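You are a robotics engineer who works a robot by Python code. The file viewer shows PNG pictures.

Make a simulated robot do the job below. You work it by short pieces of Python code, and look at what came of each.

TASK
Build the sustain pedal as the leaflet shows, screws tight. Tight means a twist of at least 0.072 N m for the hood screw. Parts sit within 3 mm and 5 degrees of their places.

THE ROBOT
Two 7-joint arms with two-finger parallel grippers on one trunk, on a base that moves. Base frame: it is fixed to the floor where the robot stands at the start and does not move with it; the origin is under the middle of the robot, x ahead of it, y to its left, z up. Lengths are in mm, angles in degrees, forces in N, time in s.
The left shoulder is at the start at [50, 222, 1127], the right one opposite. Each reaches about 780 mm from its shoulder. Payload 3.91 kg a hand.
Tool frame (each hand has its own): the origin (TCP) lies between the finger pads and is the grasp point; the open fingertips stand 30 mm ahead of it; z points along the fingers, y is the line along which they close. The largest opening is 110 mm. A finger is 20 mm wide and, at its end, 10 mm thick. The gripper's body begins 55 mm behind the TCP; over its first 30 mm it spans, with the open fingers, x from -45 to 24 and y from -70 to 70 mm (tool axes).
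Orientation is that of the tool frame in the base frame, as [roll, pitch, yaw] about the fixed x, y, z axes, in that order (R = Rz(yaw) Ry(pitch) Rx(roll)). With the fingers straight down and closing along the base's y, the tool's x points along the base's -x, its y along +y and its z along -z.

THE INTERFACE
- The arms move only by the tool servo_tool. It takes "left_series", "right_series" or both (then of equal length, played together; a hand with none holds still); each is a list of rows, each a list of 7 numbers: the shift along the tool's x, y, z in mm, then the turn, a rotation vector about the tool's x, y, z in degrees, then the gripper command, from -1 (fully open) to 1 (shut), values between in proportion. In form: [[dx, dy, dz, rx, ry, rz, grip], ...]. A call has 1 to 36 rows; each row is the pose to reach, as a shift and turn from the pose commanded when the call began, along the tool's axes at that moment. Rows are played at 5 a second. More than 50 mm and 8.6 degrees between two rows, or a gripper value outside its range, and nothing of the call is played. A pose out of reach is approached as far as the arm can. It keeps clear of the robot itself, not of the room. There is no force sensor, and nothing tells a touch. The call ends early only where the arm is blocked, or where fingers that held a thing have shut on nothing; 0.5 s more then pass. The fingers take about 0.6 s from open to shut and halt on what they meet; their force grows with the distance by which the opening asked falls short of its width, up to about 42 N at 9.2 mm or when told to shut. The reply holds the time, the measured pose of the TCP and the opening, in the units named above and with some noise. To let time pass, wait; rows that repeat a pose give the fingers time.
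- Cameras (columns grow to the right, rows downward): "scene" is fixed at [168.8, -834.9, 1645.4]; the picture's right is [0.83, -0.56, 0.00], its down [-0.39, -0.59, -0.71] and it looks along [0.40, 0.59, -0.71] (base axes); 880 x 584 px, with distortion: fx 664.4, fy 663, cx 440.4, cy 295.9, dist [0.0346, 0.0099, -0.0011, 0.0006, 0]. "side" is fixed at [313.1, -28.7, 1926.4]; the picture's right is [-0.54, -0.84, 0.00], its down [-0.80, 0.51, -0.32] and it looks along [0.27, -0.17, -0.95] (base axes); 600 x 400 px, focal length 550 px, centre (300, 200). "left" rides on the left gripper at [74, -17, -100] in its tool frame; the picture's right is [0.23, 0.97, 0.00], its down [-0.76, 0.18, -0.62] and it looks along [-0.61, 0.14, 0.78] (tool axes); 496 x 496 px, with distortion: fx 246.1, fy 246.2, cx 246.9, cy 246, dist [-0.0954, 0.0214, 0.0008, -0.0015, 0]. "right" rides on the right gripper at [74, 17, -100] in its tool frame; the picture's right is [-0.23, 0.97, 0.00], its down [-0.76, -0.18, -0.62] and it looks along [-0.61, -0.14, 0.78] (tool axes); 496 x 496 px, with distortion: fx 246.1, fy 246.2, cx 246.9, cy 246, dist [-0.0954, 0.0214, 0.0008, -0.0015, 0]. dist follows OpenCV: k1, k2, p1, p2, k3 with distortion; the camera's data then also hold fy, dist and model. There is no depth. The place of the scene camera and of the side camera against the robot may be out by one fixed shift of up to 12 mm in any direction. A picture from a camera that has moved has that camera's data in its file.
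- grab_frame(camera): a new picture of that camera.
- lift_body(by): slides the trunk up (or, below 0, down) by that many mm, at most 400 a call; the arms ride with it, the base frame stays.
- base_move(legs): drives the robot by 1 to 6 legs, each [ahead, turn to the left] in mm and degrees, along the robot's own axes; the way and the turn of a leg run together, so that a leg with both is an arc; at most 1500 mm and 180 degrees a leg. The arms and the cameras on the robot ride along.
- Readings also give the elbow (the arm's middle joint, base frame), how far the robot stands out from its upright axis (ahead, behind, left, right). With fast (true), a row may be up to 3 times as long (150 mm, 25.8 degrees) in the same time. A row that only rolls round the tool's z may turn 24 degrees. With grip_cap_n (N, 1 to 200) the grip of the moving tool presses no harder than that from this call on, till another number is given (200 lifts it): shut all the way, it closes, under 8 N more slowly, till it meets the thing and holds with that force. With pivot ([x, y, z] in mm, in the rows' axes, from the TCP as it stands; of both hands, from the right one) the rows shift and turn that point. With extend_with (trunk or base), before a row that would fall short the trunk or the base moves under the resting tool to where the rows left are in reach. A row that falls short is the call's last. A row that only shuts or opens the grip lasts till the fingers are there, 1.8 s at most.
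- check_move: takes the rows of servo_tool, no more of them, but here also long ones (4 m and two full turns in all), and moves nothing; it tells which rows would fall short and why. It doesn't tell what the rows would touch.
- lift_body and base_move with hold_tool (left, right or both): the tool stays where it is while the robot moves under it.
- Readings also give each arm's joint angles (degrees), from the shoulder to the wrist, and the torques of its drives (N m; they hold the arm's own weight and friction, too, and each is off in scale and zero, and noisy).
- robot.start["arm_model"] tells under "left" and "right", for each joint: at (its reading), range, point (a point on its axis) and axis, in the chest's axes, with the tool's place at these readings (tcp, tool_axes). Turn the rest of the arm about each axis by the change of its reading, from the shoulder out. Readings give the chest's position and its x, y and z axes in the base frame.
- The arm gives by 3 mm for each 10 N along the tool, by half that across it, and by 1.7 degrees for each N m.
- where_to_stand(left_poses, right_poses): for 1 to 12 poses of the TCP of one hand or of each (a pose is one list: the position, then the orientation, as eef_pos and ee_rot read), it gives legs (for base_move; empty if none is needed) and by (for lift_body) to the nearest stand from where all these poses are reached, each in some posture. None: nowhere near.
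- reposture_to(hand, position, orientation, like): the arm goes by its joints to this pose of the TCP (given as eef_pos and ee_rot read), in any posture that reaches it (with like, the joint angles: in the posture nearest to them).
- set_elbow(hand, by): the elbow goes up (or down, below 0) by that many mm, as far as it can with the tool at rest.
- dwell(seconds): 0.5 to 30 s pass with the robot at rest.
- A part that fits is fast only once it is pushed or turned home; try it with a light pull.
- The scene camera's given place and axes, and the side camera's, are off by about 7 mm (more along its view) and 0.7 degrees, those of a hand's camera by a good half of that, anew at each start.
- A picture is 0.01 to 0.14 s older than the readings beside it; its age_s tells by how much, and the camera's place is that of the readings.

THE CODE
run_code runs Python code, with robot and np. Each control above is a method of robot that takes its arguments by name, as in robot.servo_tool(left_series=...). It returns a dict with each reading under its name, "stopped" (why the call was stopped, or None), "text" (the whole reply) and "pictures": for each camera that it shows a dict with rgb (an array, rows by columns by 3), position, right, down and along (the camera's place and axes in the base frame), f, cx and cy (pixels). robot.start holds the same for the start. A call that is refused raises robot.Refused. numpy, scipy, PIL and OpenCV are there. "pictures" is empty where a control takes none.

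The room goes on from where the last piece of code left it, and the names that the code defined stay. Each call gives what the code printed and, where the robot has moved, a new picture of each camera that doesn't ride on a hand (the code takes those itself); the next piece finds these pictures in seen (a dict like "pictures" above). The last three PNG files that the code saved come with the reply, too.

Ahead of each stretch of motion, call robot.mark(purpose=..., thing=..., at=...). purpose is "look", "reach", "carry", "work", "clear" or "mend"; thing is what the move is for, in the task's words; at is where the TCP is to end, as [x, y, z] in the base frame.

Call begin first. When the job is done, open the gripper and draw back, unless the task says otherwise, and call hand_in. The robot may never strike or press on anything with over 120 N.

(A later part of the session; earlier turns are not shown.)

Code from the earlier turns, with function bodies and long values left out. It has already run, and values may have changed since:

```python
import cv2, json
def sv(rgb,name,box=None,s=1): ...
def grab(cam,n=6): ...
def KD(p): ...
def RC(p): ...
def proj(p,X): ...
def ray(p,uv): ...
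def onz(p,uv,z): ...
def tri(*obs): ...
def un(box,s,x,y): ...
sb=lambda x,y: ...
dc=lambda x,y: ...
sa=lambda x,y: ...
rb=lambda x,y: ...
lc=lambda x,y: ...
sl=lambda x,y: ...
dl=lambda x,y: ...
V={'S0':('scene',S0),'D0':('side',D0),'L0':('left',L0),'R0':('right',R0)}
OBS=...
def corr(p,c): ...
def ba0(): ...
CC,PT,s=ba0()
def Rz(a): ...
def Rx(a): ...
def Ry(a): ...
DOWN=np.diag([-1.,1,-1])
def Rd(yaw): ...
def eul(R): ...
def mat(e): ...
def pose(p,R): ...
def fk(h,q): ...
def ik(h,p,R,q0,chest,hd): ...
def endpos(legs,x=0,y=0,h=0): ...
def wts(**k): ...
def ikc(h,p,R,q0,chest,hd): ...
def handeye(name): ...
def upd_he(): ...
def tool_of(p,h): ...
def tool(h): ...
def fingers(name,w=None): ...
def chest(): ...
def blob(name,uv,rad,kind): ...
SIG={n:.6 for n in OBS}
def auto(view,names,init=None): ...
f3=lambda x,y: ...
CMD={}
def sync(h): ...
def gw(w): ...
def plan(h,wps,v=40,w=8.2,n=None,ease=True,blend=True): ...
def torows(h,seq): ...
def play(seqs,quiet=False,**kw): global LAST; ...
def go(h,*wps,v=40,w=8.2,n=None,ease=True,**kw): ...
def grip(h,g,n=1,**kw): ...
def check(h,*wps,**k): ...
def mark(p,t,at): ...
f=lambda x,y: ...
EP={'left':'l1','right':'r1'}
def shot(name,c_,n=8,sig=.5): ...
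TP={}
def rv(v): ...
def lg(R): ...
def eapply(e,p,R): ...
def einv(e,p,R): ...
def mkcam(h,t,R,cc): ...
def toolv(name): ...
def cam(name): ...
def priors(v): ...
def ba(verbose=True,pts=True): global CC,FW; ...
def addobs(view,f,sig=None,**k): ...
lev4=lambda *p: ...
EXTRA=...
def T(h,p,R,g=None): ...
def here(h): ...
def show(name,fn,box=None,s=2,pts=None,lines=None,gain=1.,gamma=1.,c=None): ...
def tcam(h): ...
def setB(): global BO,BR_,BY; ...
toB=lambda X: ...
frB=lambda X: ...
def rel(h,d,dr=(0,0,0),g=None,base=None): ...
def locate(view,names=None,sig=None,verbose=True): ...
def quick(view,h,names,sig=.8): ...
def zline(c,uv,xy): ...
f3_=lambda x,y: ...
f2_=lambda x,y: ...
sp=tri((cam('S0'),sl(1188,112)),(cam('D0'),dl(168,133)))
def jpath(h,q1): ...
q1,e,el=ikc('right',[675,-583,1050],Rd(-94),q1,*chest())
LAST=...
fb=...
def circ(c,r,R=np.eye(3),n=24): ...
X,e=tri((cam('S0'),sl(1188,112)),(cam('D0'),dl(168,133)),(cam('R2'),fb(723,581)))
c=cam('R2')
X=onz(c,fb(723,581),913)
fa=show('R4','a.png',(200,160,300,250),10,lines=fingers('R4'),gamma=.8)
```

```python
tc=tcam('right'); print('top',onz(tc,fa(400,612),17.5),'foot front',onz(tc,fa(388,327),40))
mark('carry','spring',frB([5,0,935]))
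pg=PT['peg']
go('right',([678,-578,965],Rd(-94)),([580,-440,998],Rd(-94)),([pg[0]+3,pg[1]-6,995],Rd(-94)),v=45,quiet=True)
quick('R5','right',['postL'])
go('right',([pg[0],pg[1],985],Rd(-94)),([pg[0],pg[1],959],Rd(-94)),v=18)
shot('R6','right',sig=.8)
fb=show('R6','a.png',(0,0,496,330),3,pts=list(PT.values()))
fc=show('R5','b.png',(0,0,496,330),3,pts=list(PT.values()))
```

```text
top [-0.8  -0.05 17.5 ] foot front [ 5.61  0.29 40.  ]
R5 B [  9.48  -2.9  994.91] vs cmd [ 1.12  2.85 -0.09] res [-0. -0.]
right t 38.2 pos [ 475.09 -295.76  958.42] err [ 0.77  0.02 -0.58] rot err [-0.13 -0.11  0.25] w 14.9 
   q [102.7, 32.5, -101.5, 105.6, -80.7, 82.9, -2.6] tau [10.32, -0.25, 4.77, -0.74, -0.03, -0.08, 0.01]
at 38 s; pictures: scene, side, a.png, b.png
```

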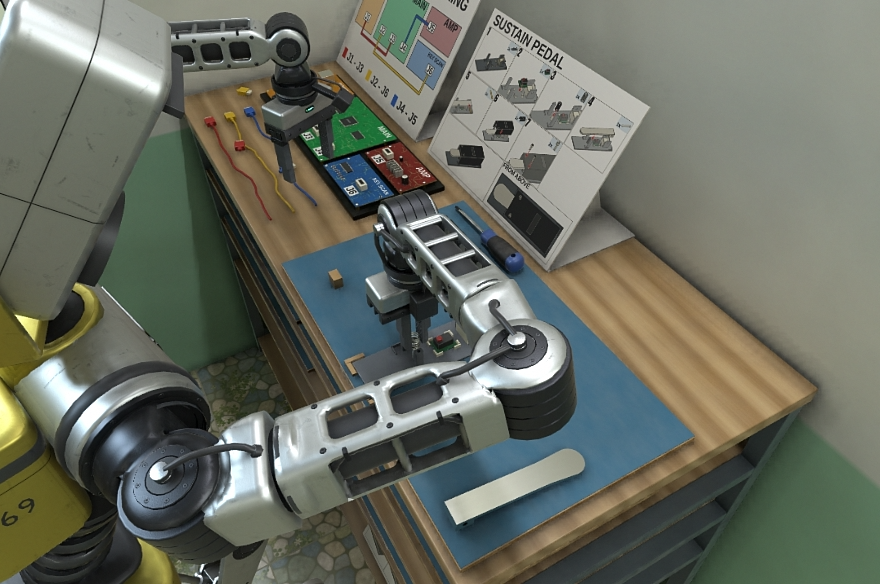

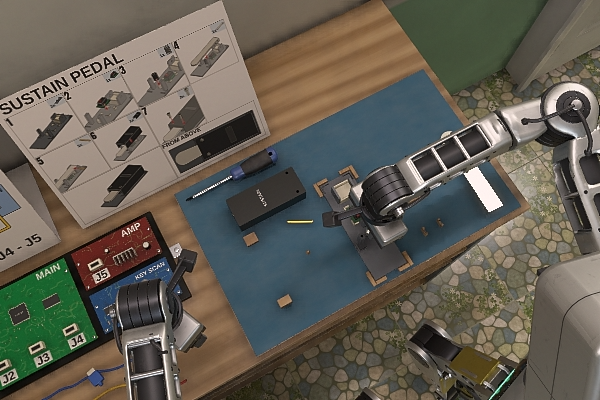

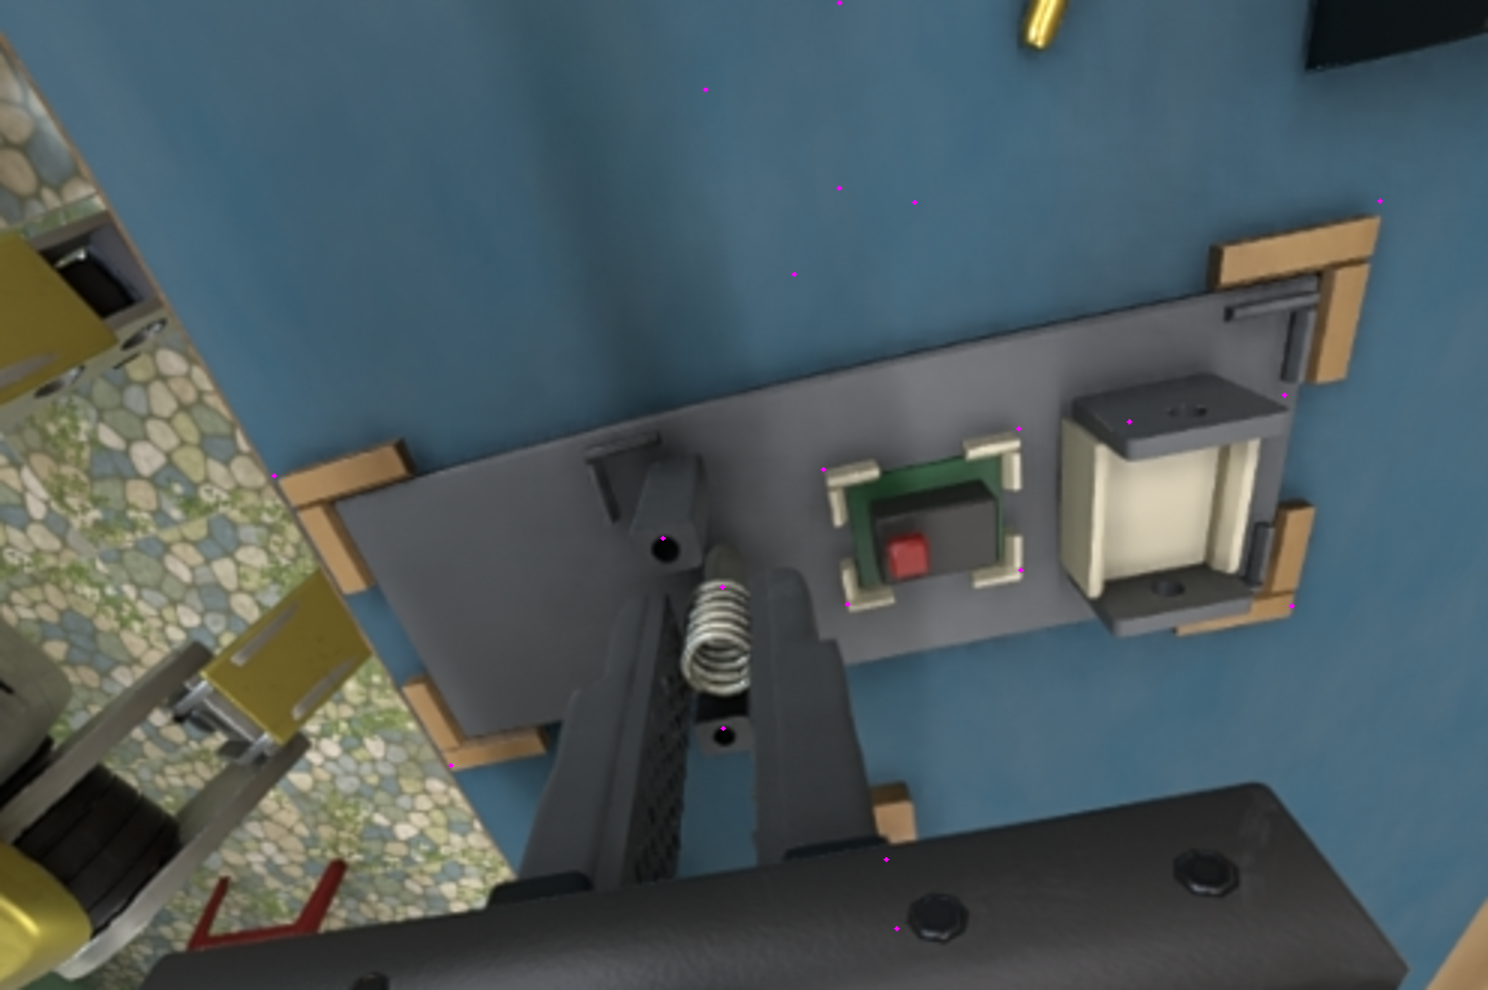

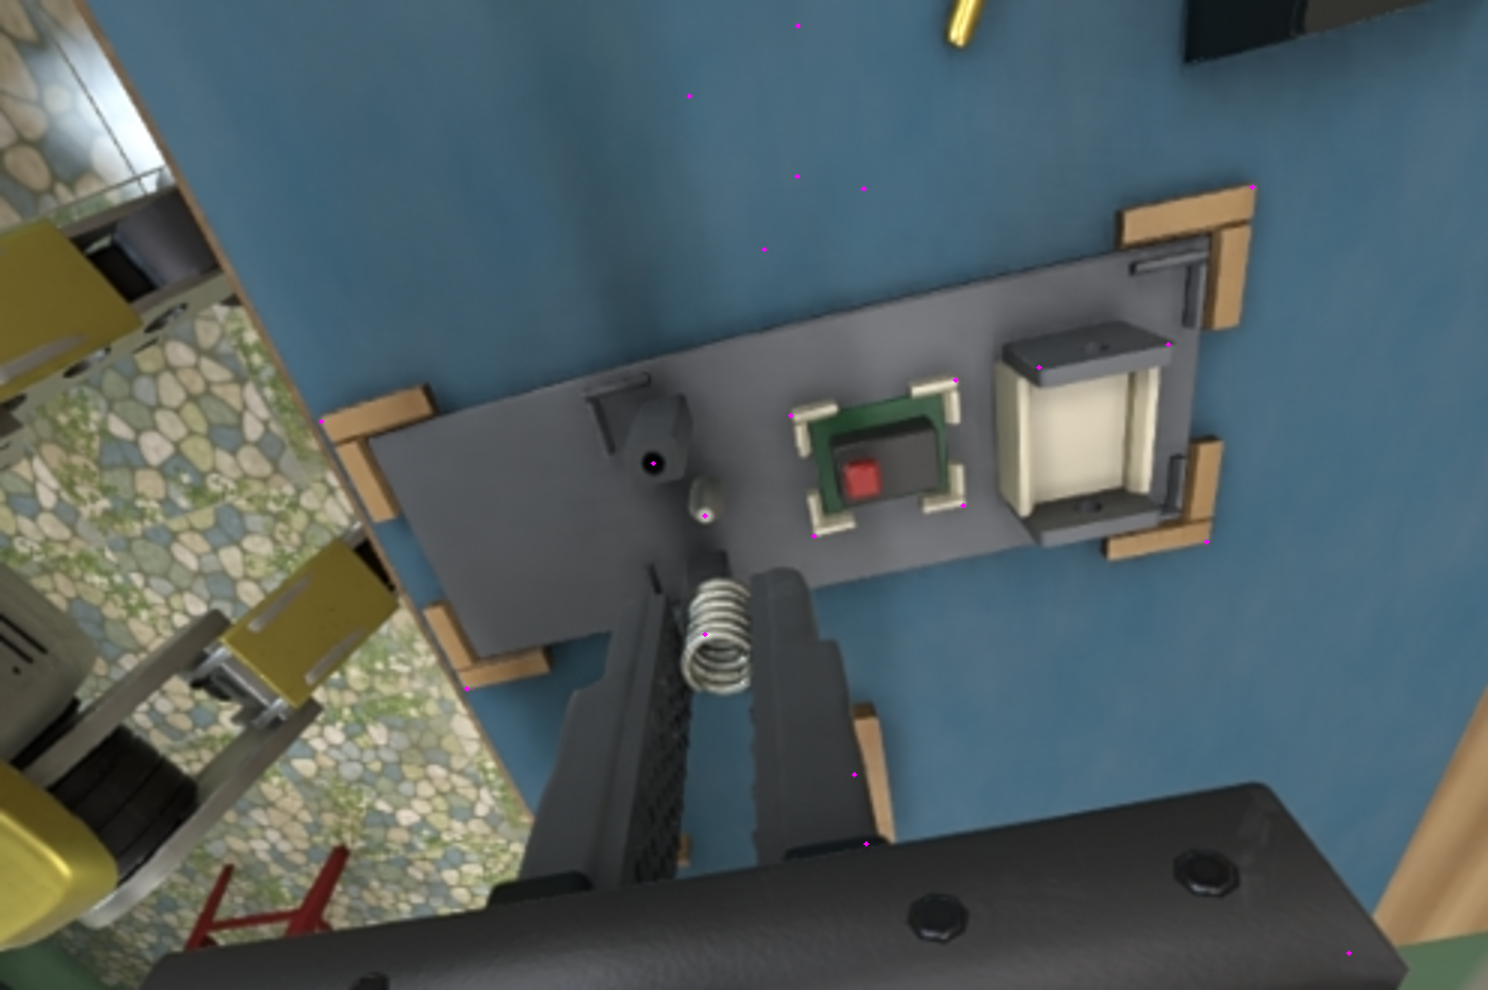

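```python
fa=show('R6','a.png',(265,60,475,220),7,gamma=.7)
fd=show('R5','b.png',(255,50,430,195),8,gamma=.7)
fe=show('R6','c.png',(85,135,265,265),8,gamma=.7)
```

```text
at 38 s; pictures: a.png, b.png, c.png
```

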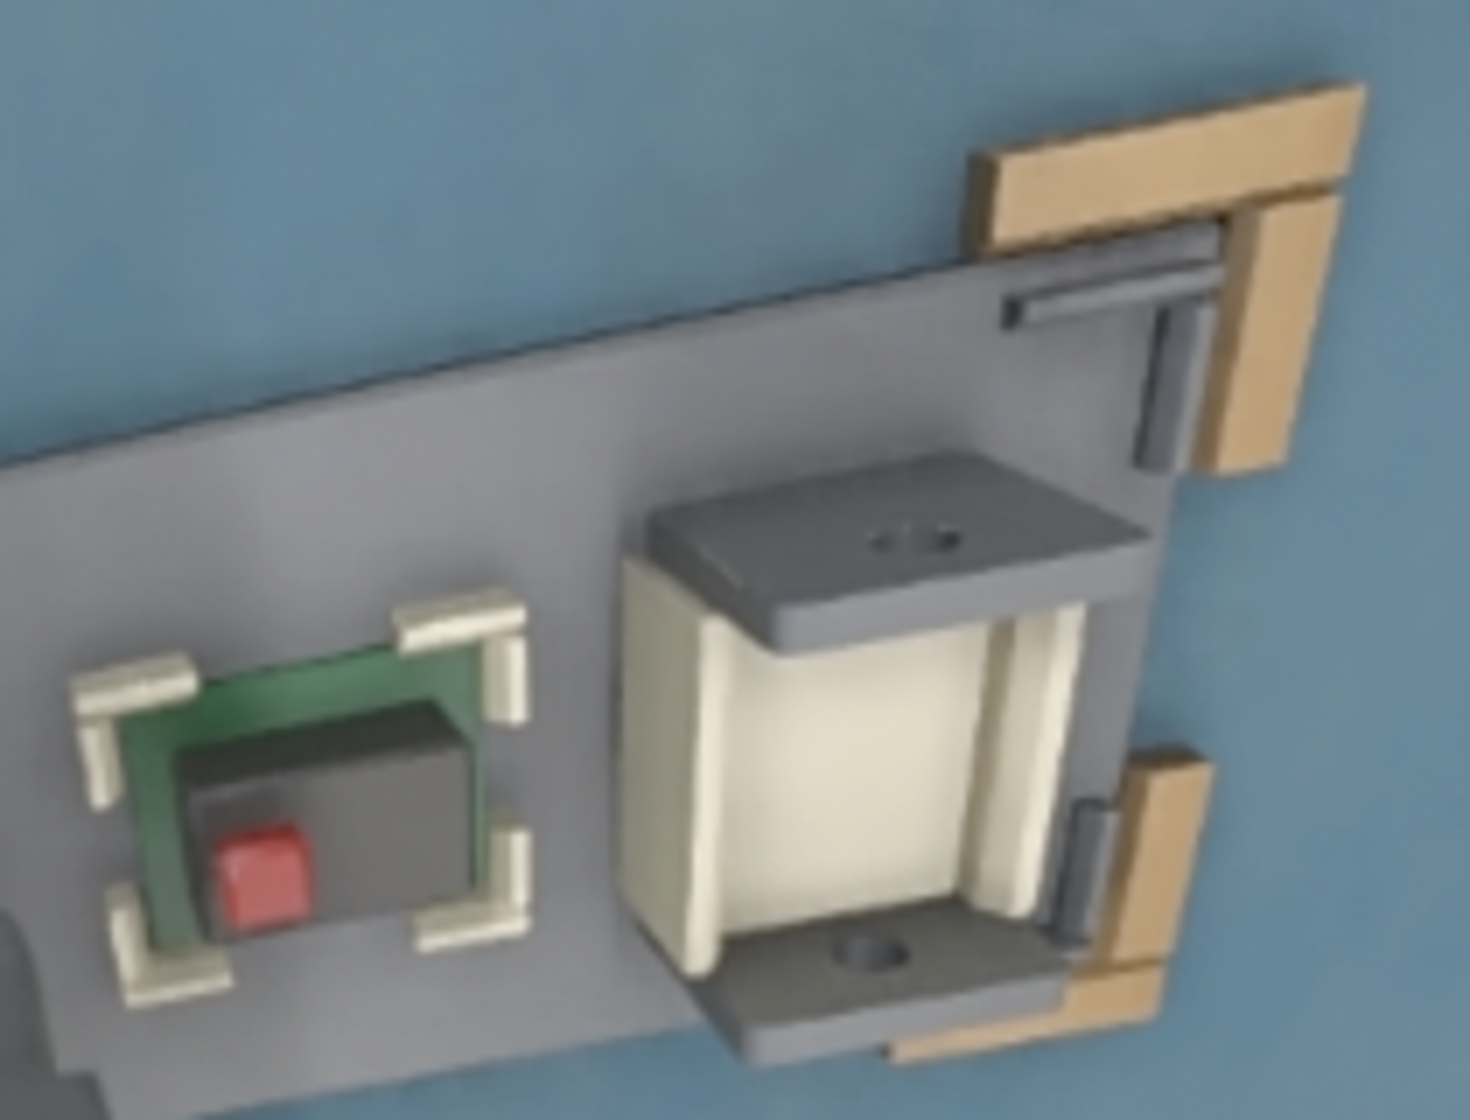

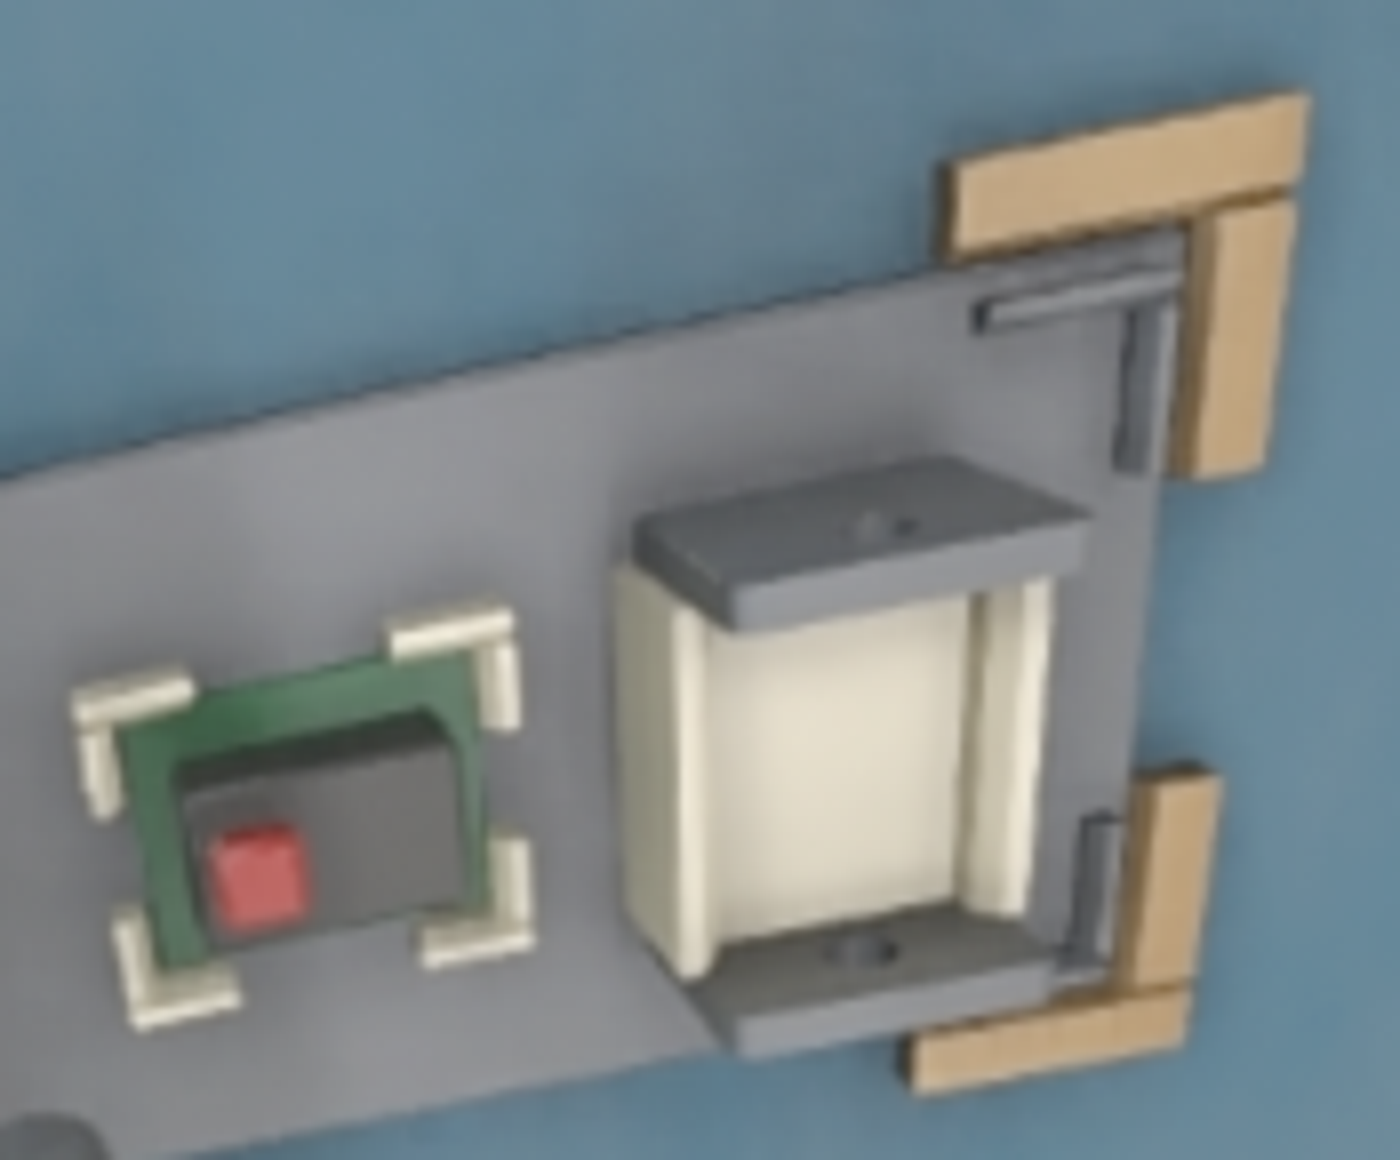

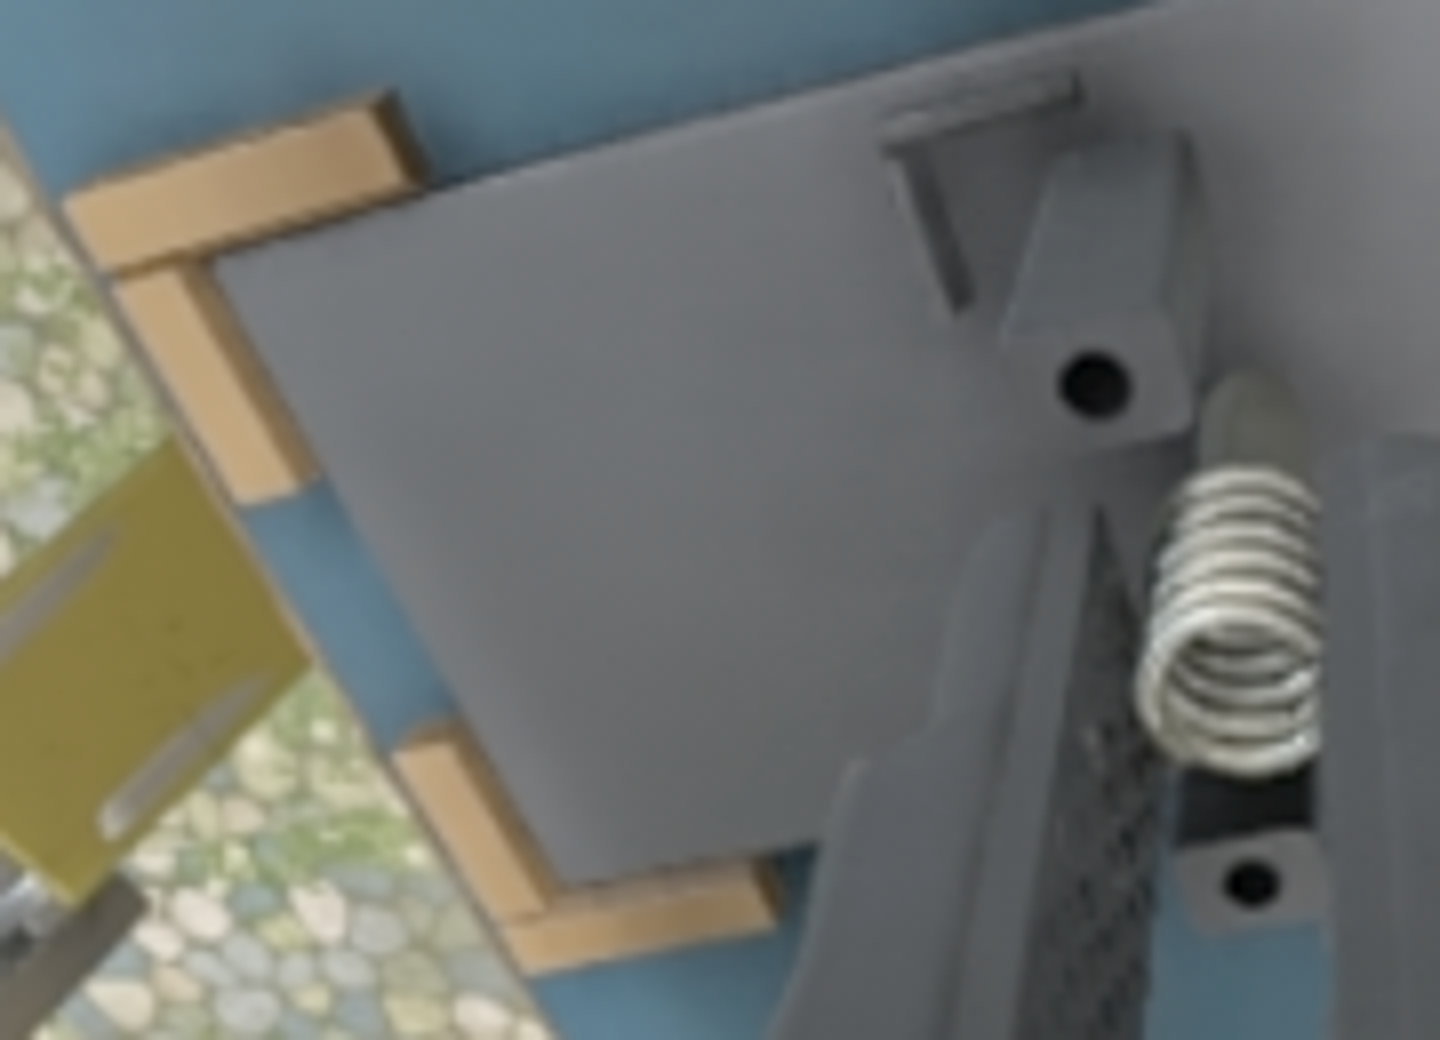

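```python
addobs('R6',fa,jigBL=(1368,83),jigBR=(1156,1016),pkFL=(72,692),pkBL=(528,602),pkBR=(530,931),pkFR=(129,1008),chLF=(774,606),chLB=(1160,531),chRF=(750,1066),chRB=(1062,1003),holeLo=(914,540),holeRi=(871,953),red1=(266,885))
addobs('R6',fe,jigFL=(62,205),jigFR=(530,977),postL=(1095,385),postR=(1252,885))
addobs('R5',fd,jigBL=(1312,92),jigBR=(1184,1044),pkFL=(72,700),pkBL=(515,608),pkBR=(535,944),pkFR=(137,1032),chLF=(732,589),chLB=(1097,514),chRF=(739,1059),chRB=(1046,999),holeLo=(882,528),holeRi=(861,949),red1=(259,882))
addobs('R5',fc,jigFL=(321,422),jigFR=(467,689),peg=(705,516))
auto('R6',['postL','postR']); auto('R5',['postL','peg'])
f8=lambda x,y: un((165,85),7,x,y)
addobs('L8',f8,red1=(581,634),pkFR=(456,430),pkFL=(754,502),pkBL=(661,830),pkBR=(390,773),chLF=(675,1025),chRF=(318,956))
SIG['holeLo']=SIG['holeRi']=.4
for n in ('jigFL','jigFR','jigBL','jigBR'): SIG[n]=.45
EXTRA.append((('chLF','chRF','chRB'),lev4))
ba(pts=False); setB(); print(BY,BO)
for n in PT: print(n,toB(PT[n]),end='; ')
print(); print(toB(TP['R6'][0]),lg(TP['R6'][1]@Rd(BY-90).T))
for v in ('R5','R6'):
    c=cam(v)
    for n,vv in (('holeLo',21.3),('holeRi',-16.5)):
        d=ray(c,OBS[n][v])@BR_; o=toB(c['position']); print(v,n,o+d*(vv-o[1])/d[1])
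```

```text
R6 postL [-0.   0.1]; R6 postR [-0.3 -1. ]; 
R5 postL [-0. -0.]; R5 peg [-0.1 -0.4]; 
L0 [-0.27  0.5  -0.3   0.01 -0.02 -0.  ] [ 0.02 -0.03  0.74  0.    0.01 -0.02]
  out L0 jigFL [-1.21  0.29]
L1 [-0.55 -0.23 -0.17 -0.01  0.02 -0.03] [ 0.08  0.72  0.61 -0.04 -0.03 -0.04] [-0.03 -0.76 -0.2   0.04  0.03  0.09]
L2 [-1.99  1.43 -0.09  0.01 -0.03  0.01] [ 0.53  0.87  0.09 -0.02  0.02  0.04] [-1.75 -0.27  0.29  0.03  0.02  0.06]
L3 [-1.42  1.21  1.6  -0.01 -0.   -0.06] [-0.38  0.8  -0.59  0.02  0.02  0.1 ] [-0.44  0.37 -0.36 -0.02  0.04 -0.11]
  out L3 chLF [ 1.85 -0.41]
L5 [ 0.46 -0.68 -0.87  0.05 -0.02  0.07] [ 1.1  -0.36 -1.79 -0.01  0.06 -0.02] [ 0.68  0.45  0.25 -0.19 -0.09 -0.08]
L6 [-0.19  0.73  0.38  0.05 -0.    0.04] [-0.26  0.75 -0.29 -0.04 -0.   -0.05] [ 0.36  0.09 -2.24 -0.09  0.24 -0.  ]
L7 [1.28 0.84 0.13 0.05 0.01 0.07] [ 1.37 -0.75 -0.73 -0.06 -0.01 -0.04] [ 0.39  0.09  0.02 -0.1   0.23 -0.09]
L8 [ 0.74  0.28  0.4   0.04 -0.    0.02] [ 0.18  0.59 -0.28 -0.03  0.01 -0.01] [ 0.79  0.08  0.17 -0.   -0.05 -0.07]
R0 [ 0.57 -0.29 -0.38 -0.01 -0.03 -0.02] [ 0.07 -1.21  0.6   0.    0.   -0.05]
R1 [-0.54 -0.57  0.01 -0.01  0.02 -0.  ] [-0.33 -0.46  0.02 -0.01 -0.01  0.03] [-0.02 -0.04  0.02 -0.    0.01  0.  ]
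R5 [-0.07 -1.42  0.7   0.   -0.11  0.14] [ 0.11 -1.11  1.21  0.    0.08 -0.07] [-0.45 -0.29  0.24  0.    0.01  0.01]
R6 [ 0.3  -1.38 -0.32 -0.03 -0.16  0.02] [-1.49 -0.52 -1.04  0.01  0.06 -0.03] [ 0.4   0.22 -0.22  0.01 -0.01 -0.05]
  out R6 postR [0.22 0.71]
  out R6 chLB [-1.59  0.51]
left finger res [ 0.85  0.09  0.44  0.14 -0.18  0.15 -0.41  0.18]
right finger res [ 0.04 -0.69 -0.02  0.17 -0.18  0.65  0.06  0.04]
rms 0.5806708898281276 [-0.5  -0.01] {'left': array([ 0.2 , -0.2 , -1.6 ,  0.  ,  0.13,  0.24]), 'right': array([4.44, 0.74, 3.11, 0.04, 0.18, 0.03])} {'l1': array([ 0.06, -0.32, -0.97,  0.05,  0.01,  0.12]), 'r1': array([ 0.62,  1.02, -0.41,  0.01, -0.02,  0.  ]), 'r2': array([ 0.89,  1.77, -0.5 , -0.09,  0.04,  0.18])}
-3.760482689702812 [ 469.65 -295.94    0.  ]
postL [ -0.    21.89 933.18]; postR [  0.   -21.89 933.18]; peg [  4.95   0.04 912.19]; red0 [ 41.79  66.06 908.22]; hoodh1 [135.64  83.58 931.37]; hoodh2 [179.43  83.5  931.37]; scr1 [ 30.09 -97.97 909.64]; scr2 [  29.96 -131.71  909.92]; jigFL [-88.36  43.55 896.2 ]; jigFR [-87.91 -44.54 896.2 ]; jigBR [143.95 -44.39 896.21]; jigBL [143.98  44.21 896.21]; matFR [ -92.17 -295.08  888.98]; matBR [ 262.72 -296.7   888.73]; levA [ -74.28 -224.22  907.06]; levB [ -76.02 -256.55  906.93]; pkBR [ 72.22 -16.5  901.18]; pkBL [ 72.42  16.47 901.17]; pkFL [ 31.12  16.63 901.16]; pkFR [ 31.24 -16.49 901.17]; chLF [ 85.01  20.99 924.29]; chLB [113.7   20.94 924.29]; pcb1 [ 57.11  60.38 892.  ]; pcb2 [ 32.5   53.21 892.01]; pcb3 [ 23.18  85.67 892.01]; pcb4 [ 48.14  92.19 892.01]; chRF [ 85.27 -21.12 924.29]; chRB [113.87 -20.81 924.29]; holeLo [101.55  19.62 912.22]; holeRi [ 98.46 -15.34 918.66]; red1 [ 44.97   0.54 914.03]; 
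[  5.03   1.89 958.74] [-0.11  0.05 -0.01]
R5 holeLo [ 99.48  21.3  917.75]
R5 holeRi [ 99.45 -16.5  916.19]
R6 holeLo [ 98.87  21.3  917.18]
R6 holeRi [ 99.39 -16.5  916.87]
at 38 s; pictures: none, as the robot has not moved
```

```python
OBS['postR']['R6']=fe(1252,885)
go('right',rel('right',[0,-.5,-6]),rel('right',[0,-.5,-24.5]),v=7)
quick('R7','right',['postL'],sig=1.5)
fa=show('R7','a.png',(185,150,325,270),8,gamma=.7)
```

```text
right t 39.4 pos [ 475.11 -296.28  936.08] err [ 0.82 -0.01  1.58] rot err [0.03 0.07 0.27] w 14.9 
   q [100.3, 32.6, -102.9, 105.9, -83.5, 80.7, -2.2] tau [9.22, -0.48, 4.19, -0.84, -0.1, -0.15, 0.02]
R7 B [  5.14   0.58 935.64] vs cmd [-0.27 -1.02  1.62] res [-0.  0.]
at 39 s; pictures: scene, side, a.png
```

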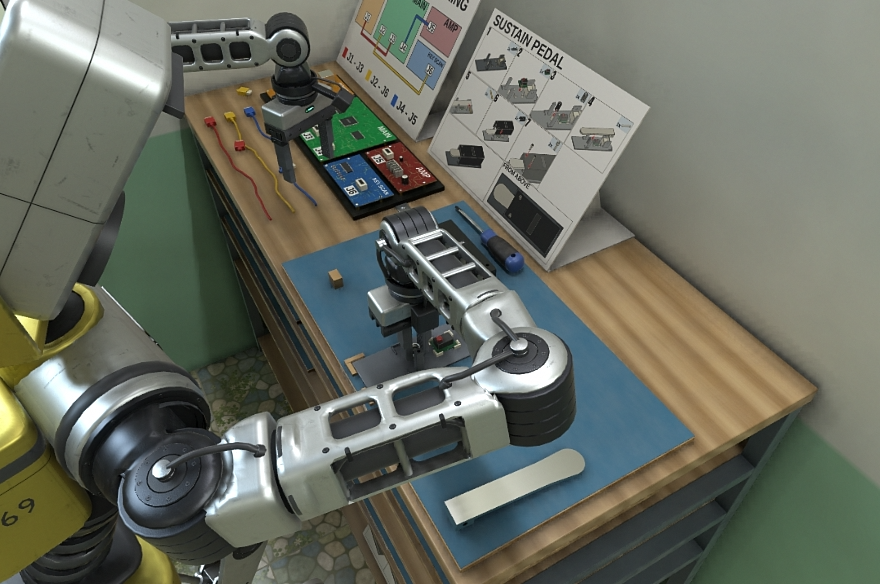

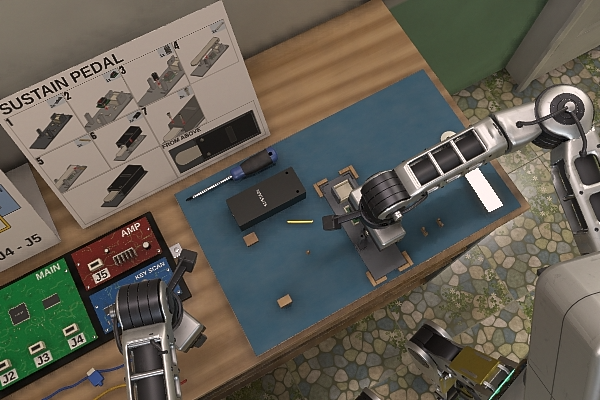

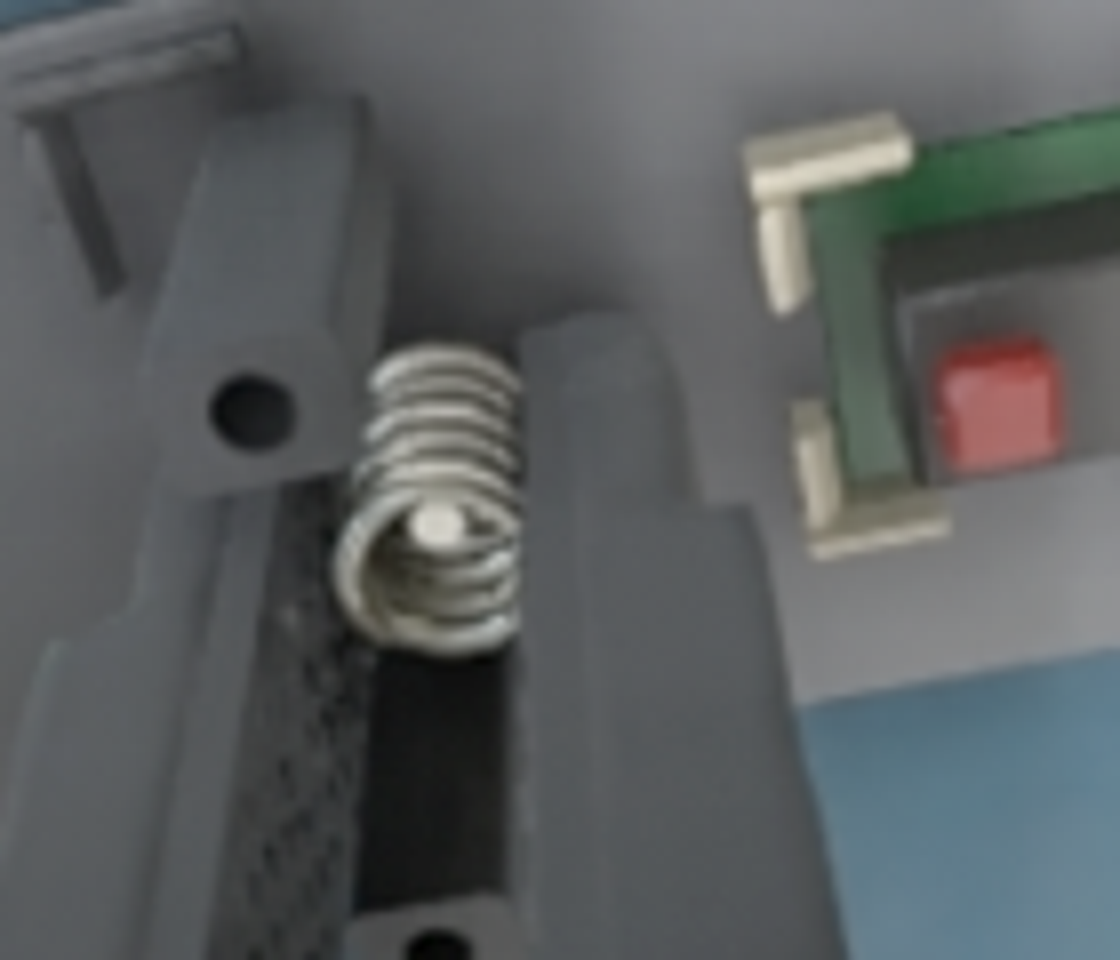

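```python
def ortho(view,O,Rm,xr,yr,s=5,gamma=1.):
    xs=np.arange(xr[0],xr[1],1/s); ys=np.arange(yr[1],yr[0],-1/s); X,Y=np.meshgrid(xs,ys)
    P=np.array(O,float)+np.c_[X.ravel(),Y.ravel(),0*X.ravel()]@Rm.T
    uv=proj(cam(view),P).astype(np.float32); rgb=np.clip(255*(V[view][1]['rgb']/255.)**gamma,0,255).astype(np.uint8)
    return cv2.remap(rgb,uv[:,0].reshape(X.shape),uv[:,1].reshape(X.shape),cv2.INTER_CUBIC)
def grid(im,xr,yr,s,step=10,col=(255,0,255)):
    im=im.copy()
    for x in np.arange(np.ceil(xr[0]/step)*step,xr[1],step):
        for y in np.arange(np.ceil(yr[0]/step)*step,yr[1],step):
            cv2.circle(im,(int(round((x-xr[0])*s)),int(round((yr[1]-y)*s))),2 if (x==0 or y==0) else 1,col,-1)
    return im
LO=(PT['levA']+PT['levB'])/2; d=PT['levA']-PT['levB']; ly=np.degrees(np.arctan2(d[1],d[0]))-90; print(LO,ly)
LR=Rz(ly)@Ry(3.5)
xr,yr=(-15,215),(-30,30)
sv(np.vstack([grid(ortho(v,LO,LR,xr,yr,6),xr,yr,6) for v in ('S0','D0','R1')]),'a.png')
```

```text
[ 378.9  -530.87  906.99] -6.8489315603283245
at 39 s; pictures: a.png
```

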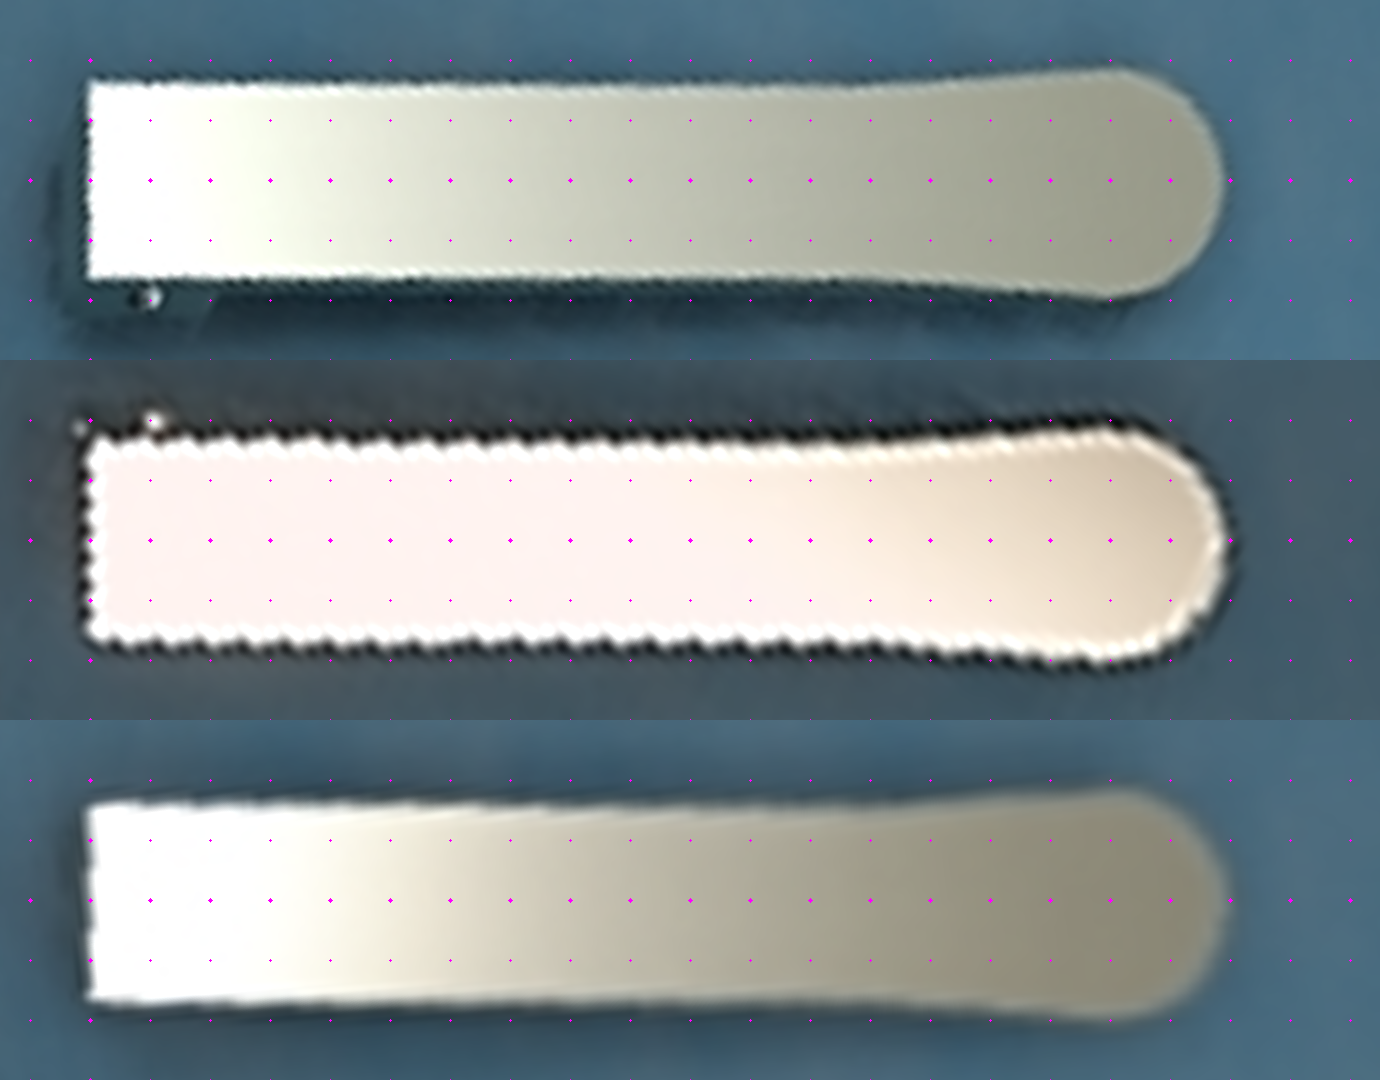

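```python
LR=Rz(-7.1)@Ry(3.4); RL=LR@DOWN; gl=LO+LR@np.array([70,0,21.])
mark('clear','spring',frB([5,0,985]))
grip('right',gw(24),quiet=True)
go('right',rel('right',[0,0,46]),v=25,quiet=True)
quick('R8','right',['postL'])
mark('reach','lever',gl)
go('right',T('right',[470,-345,995],Rd(-80),gw(40)),T('right',gl+[0,20,60],rv([0,0,-8])@RL,gw(54)),T('right',gl+LR@[0,0,35],RL),v=40)
shot('R9','right',sig=.8)
fa=show('R8','a.png',(0,0,496,330),3)
fb=show('R9','b.png',(0,0,496,330),3,pts=[PT['levA'],PT['levB'],PT['matFR']])
```

```text
R8 B [  4.59   0.37 980.66] vs cmd [-0.84 -1.3   0.64] res [ 0. -0.]
right t 44.1 pos [ 448.95 -541.37  958.87] err [-0.93  0.09  0.06] rot err [ 0.12 -0.03 -0.25] w 55.0 
   q [100.3, 80.7, -96.7, 121.3, -83.8, 93.8, -119.5] tau [5.89, -1.76, 4.32, 0.06, 0.06, 0.05, 0.0]
at 44 s; pictures: scene, side, a.png, b.png
```

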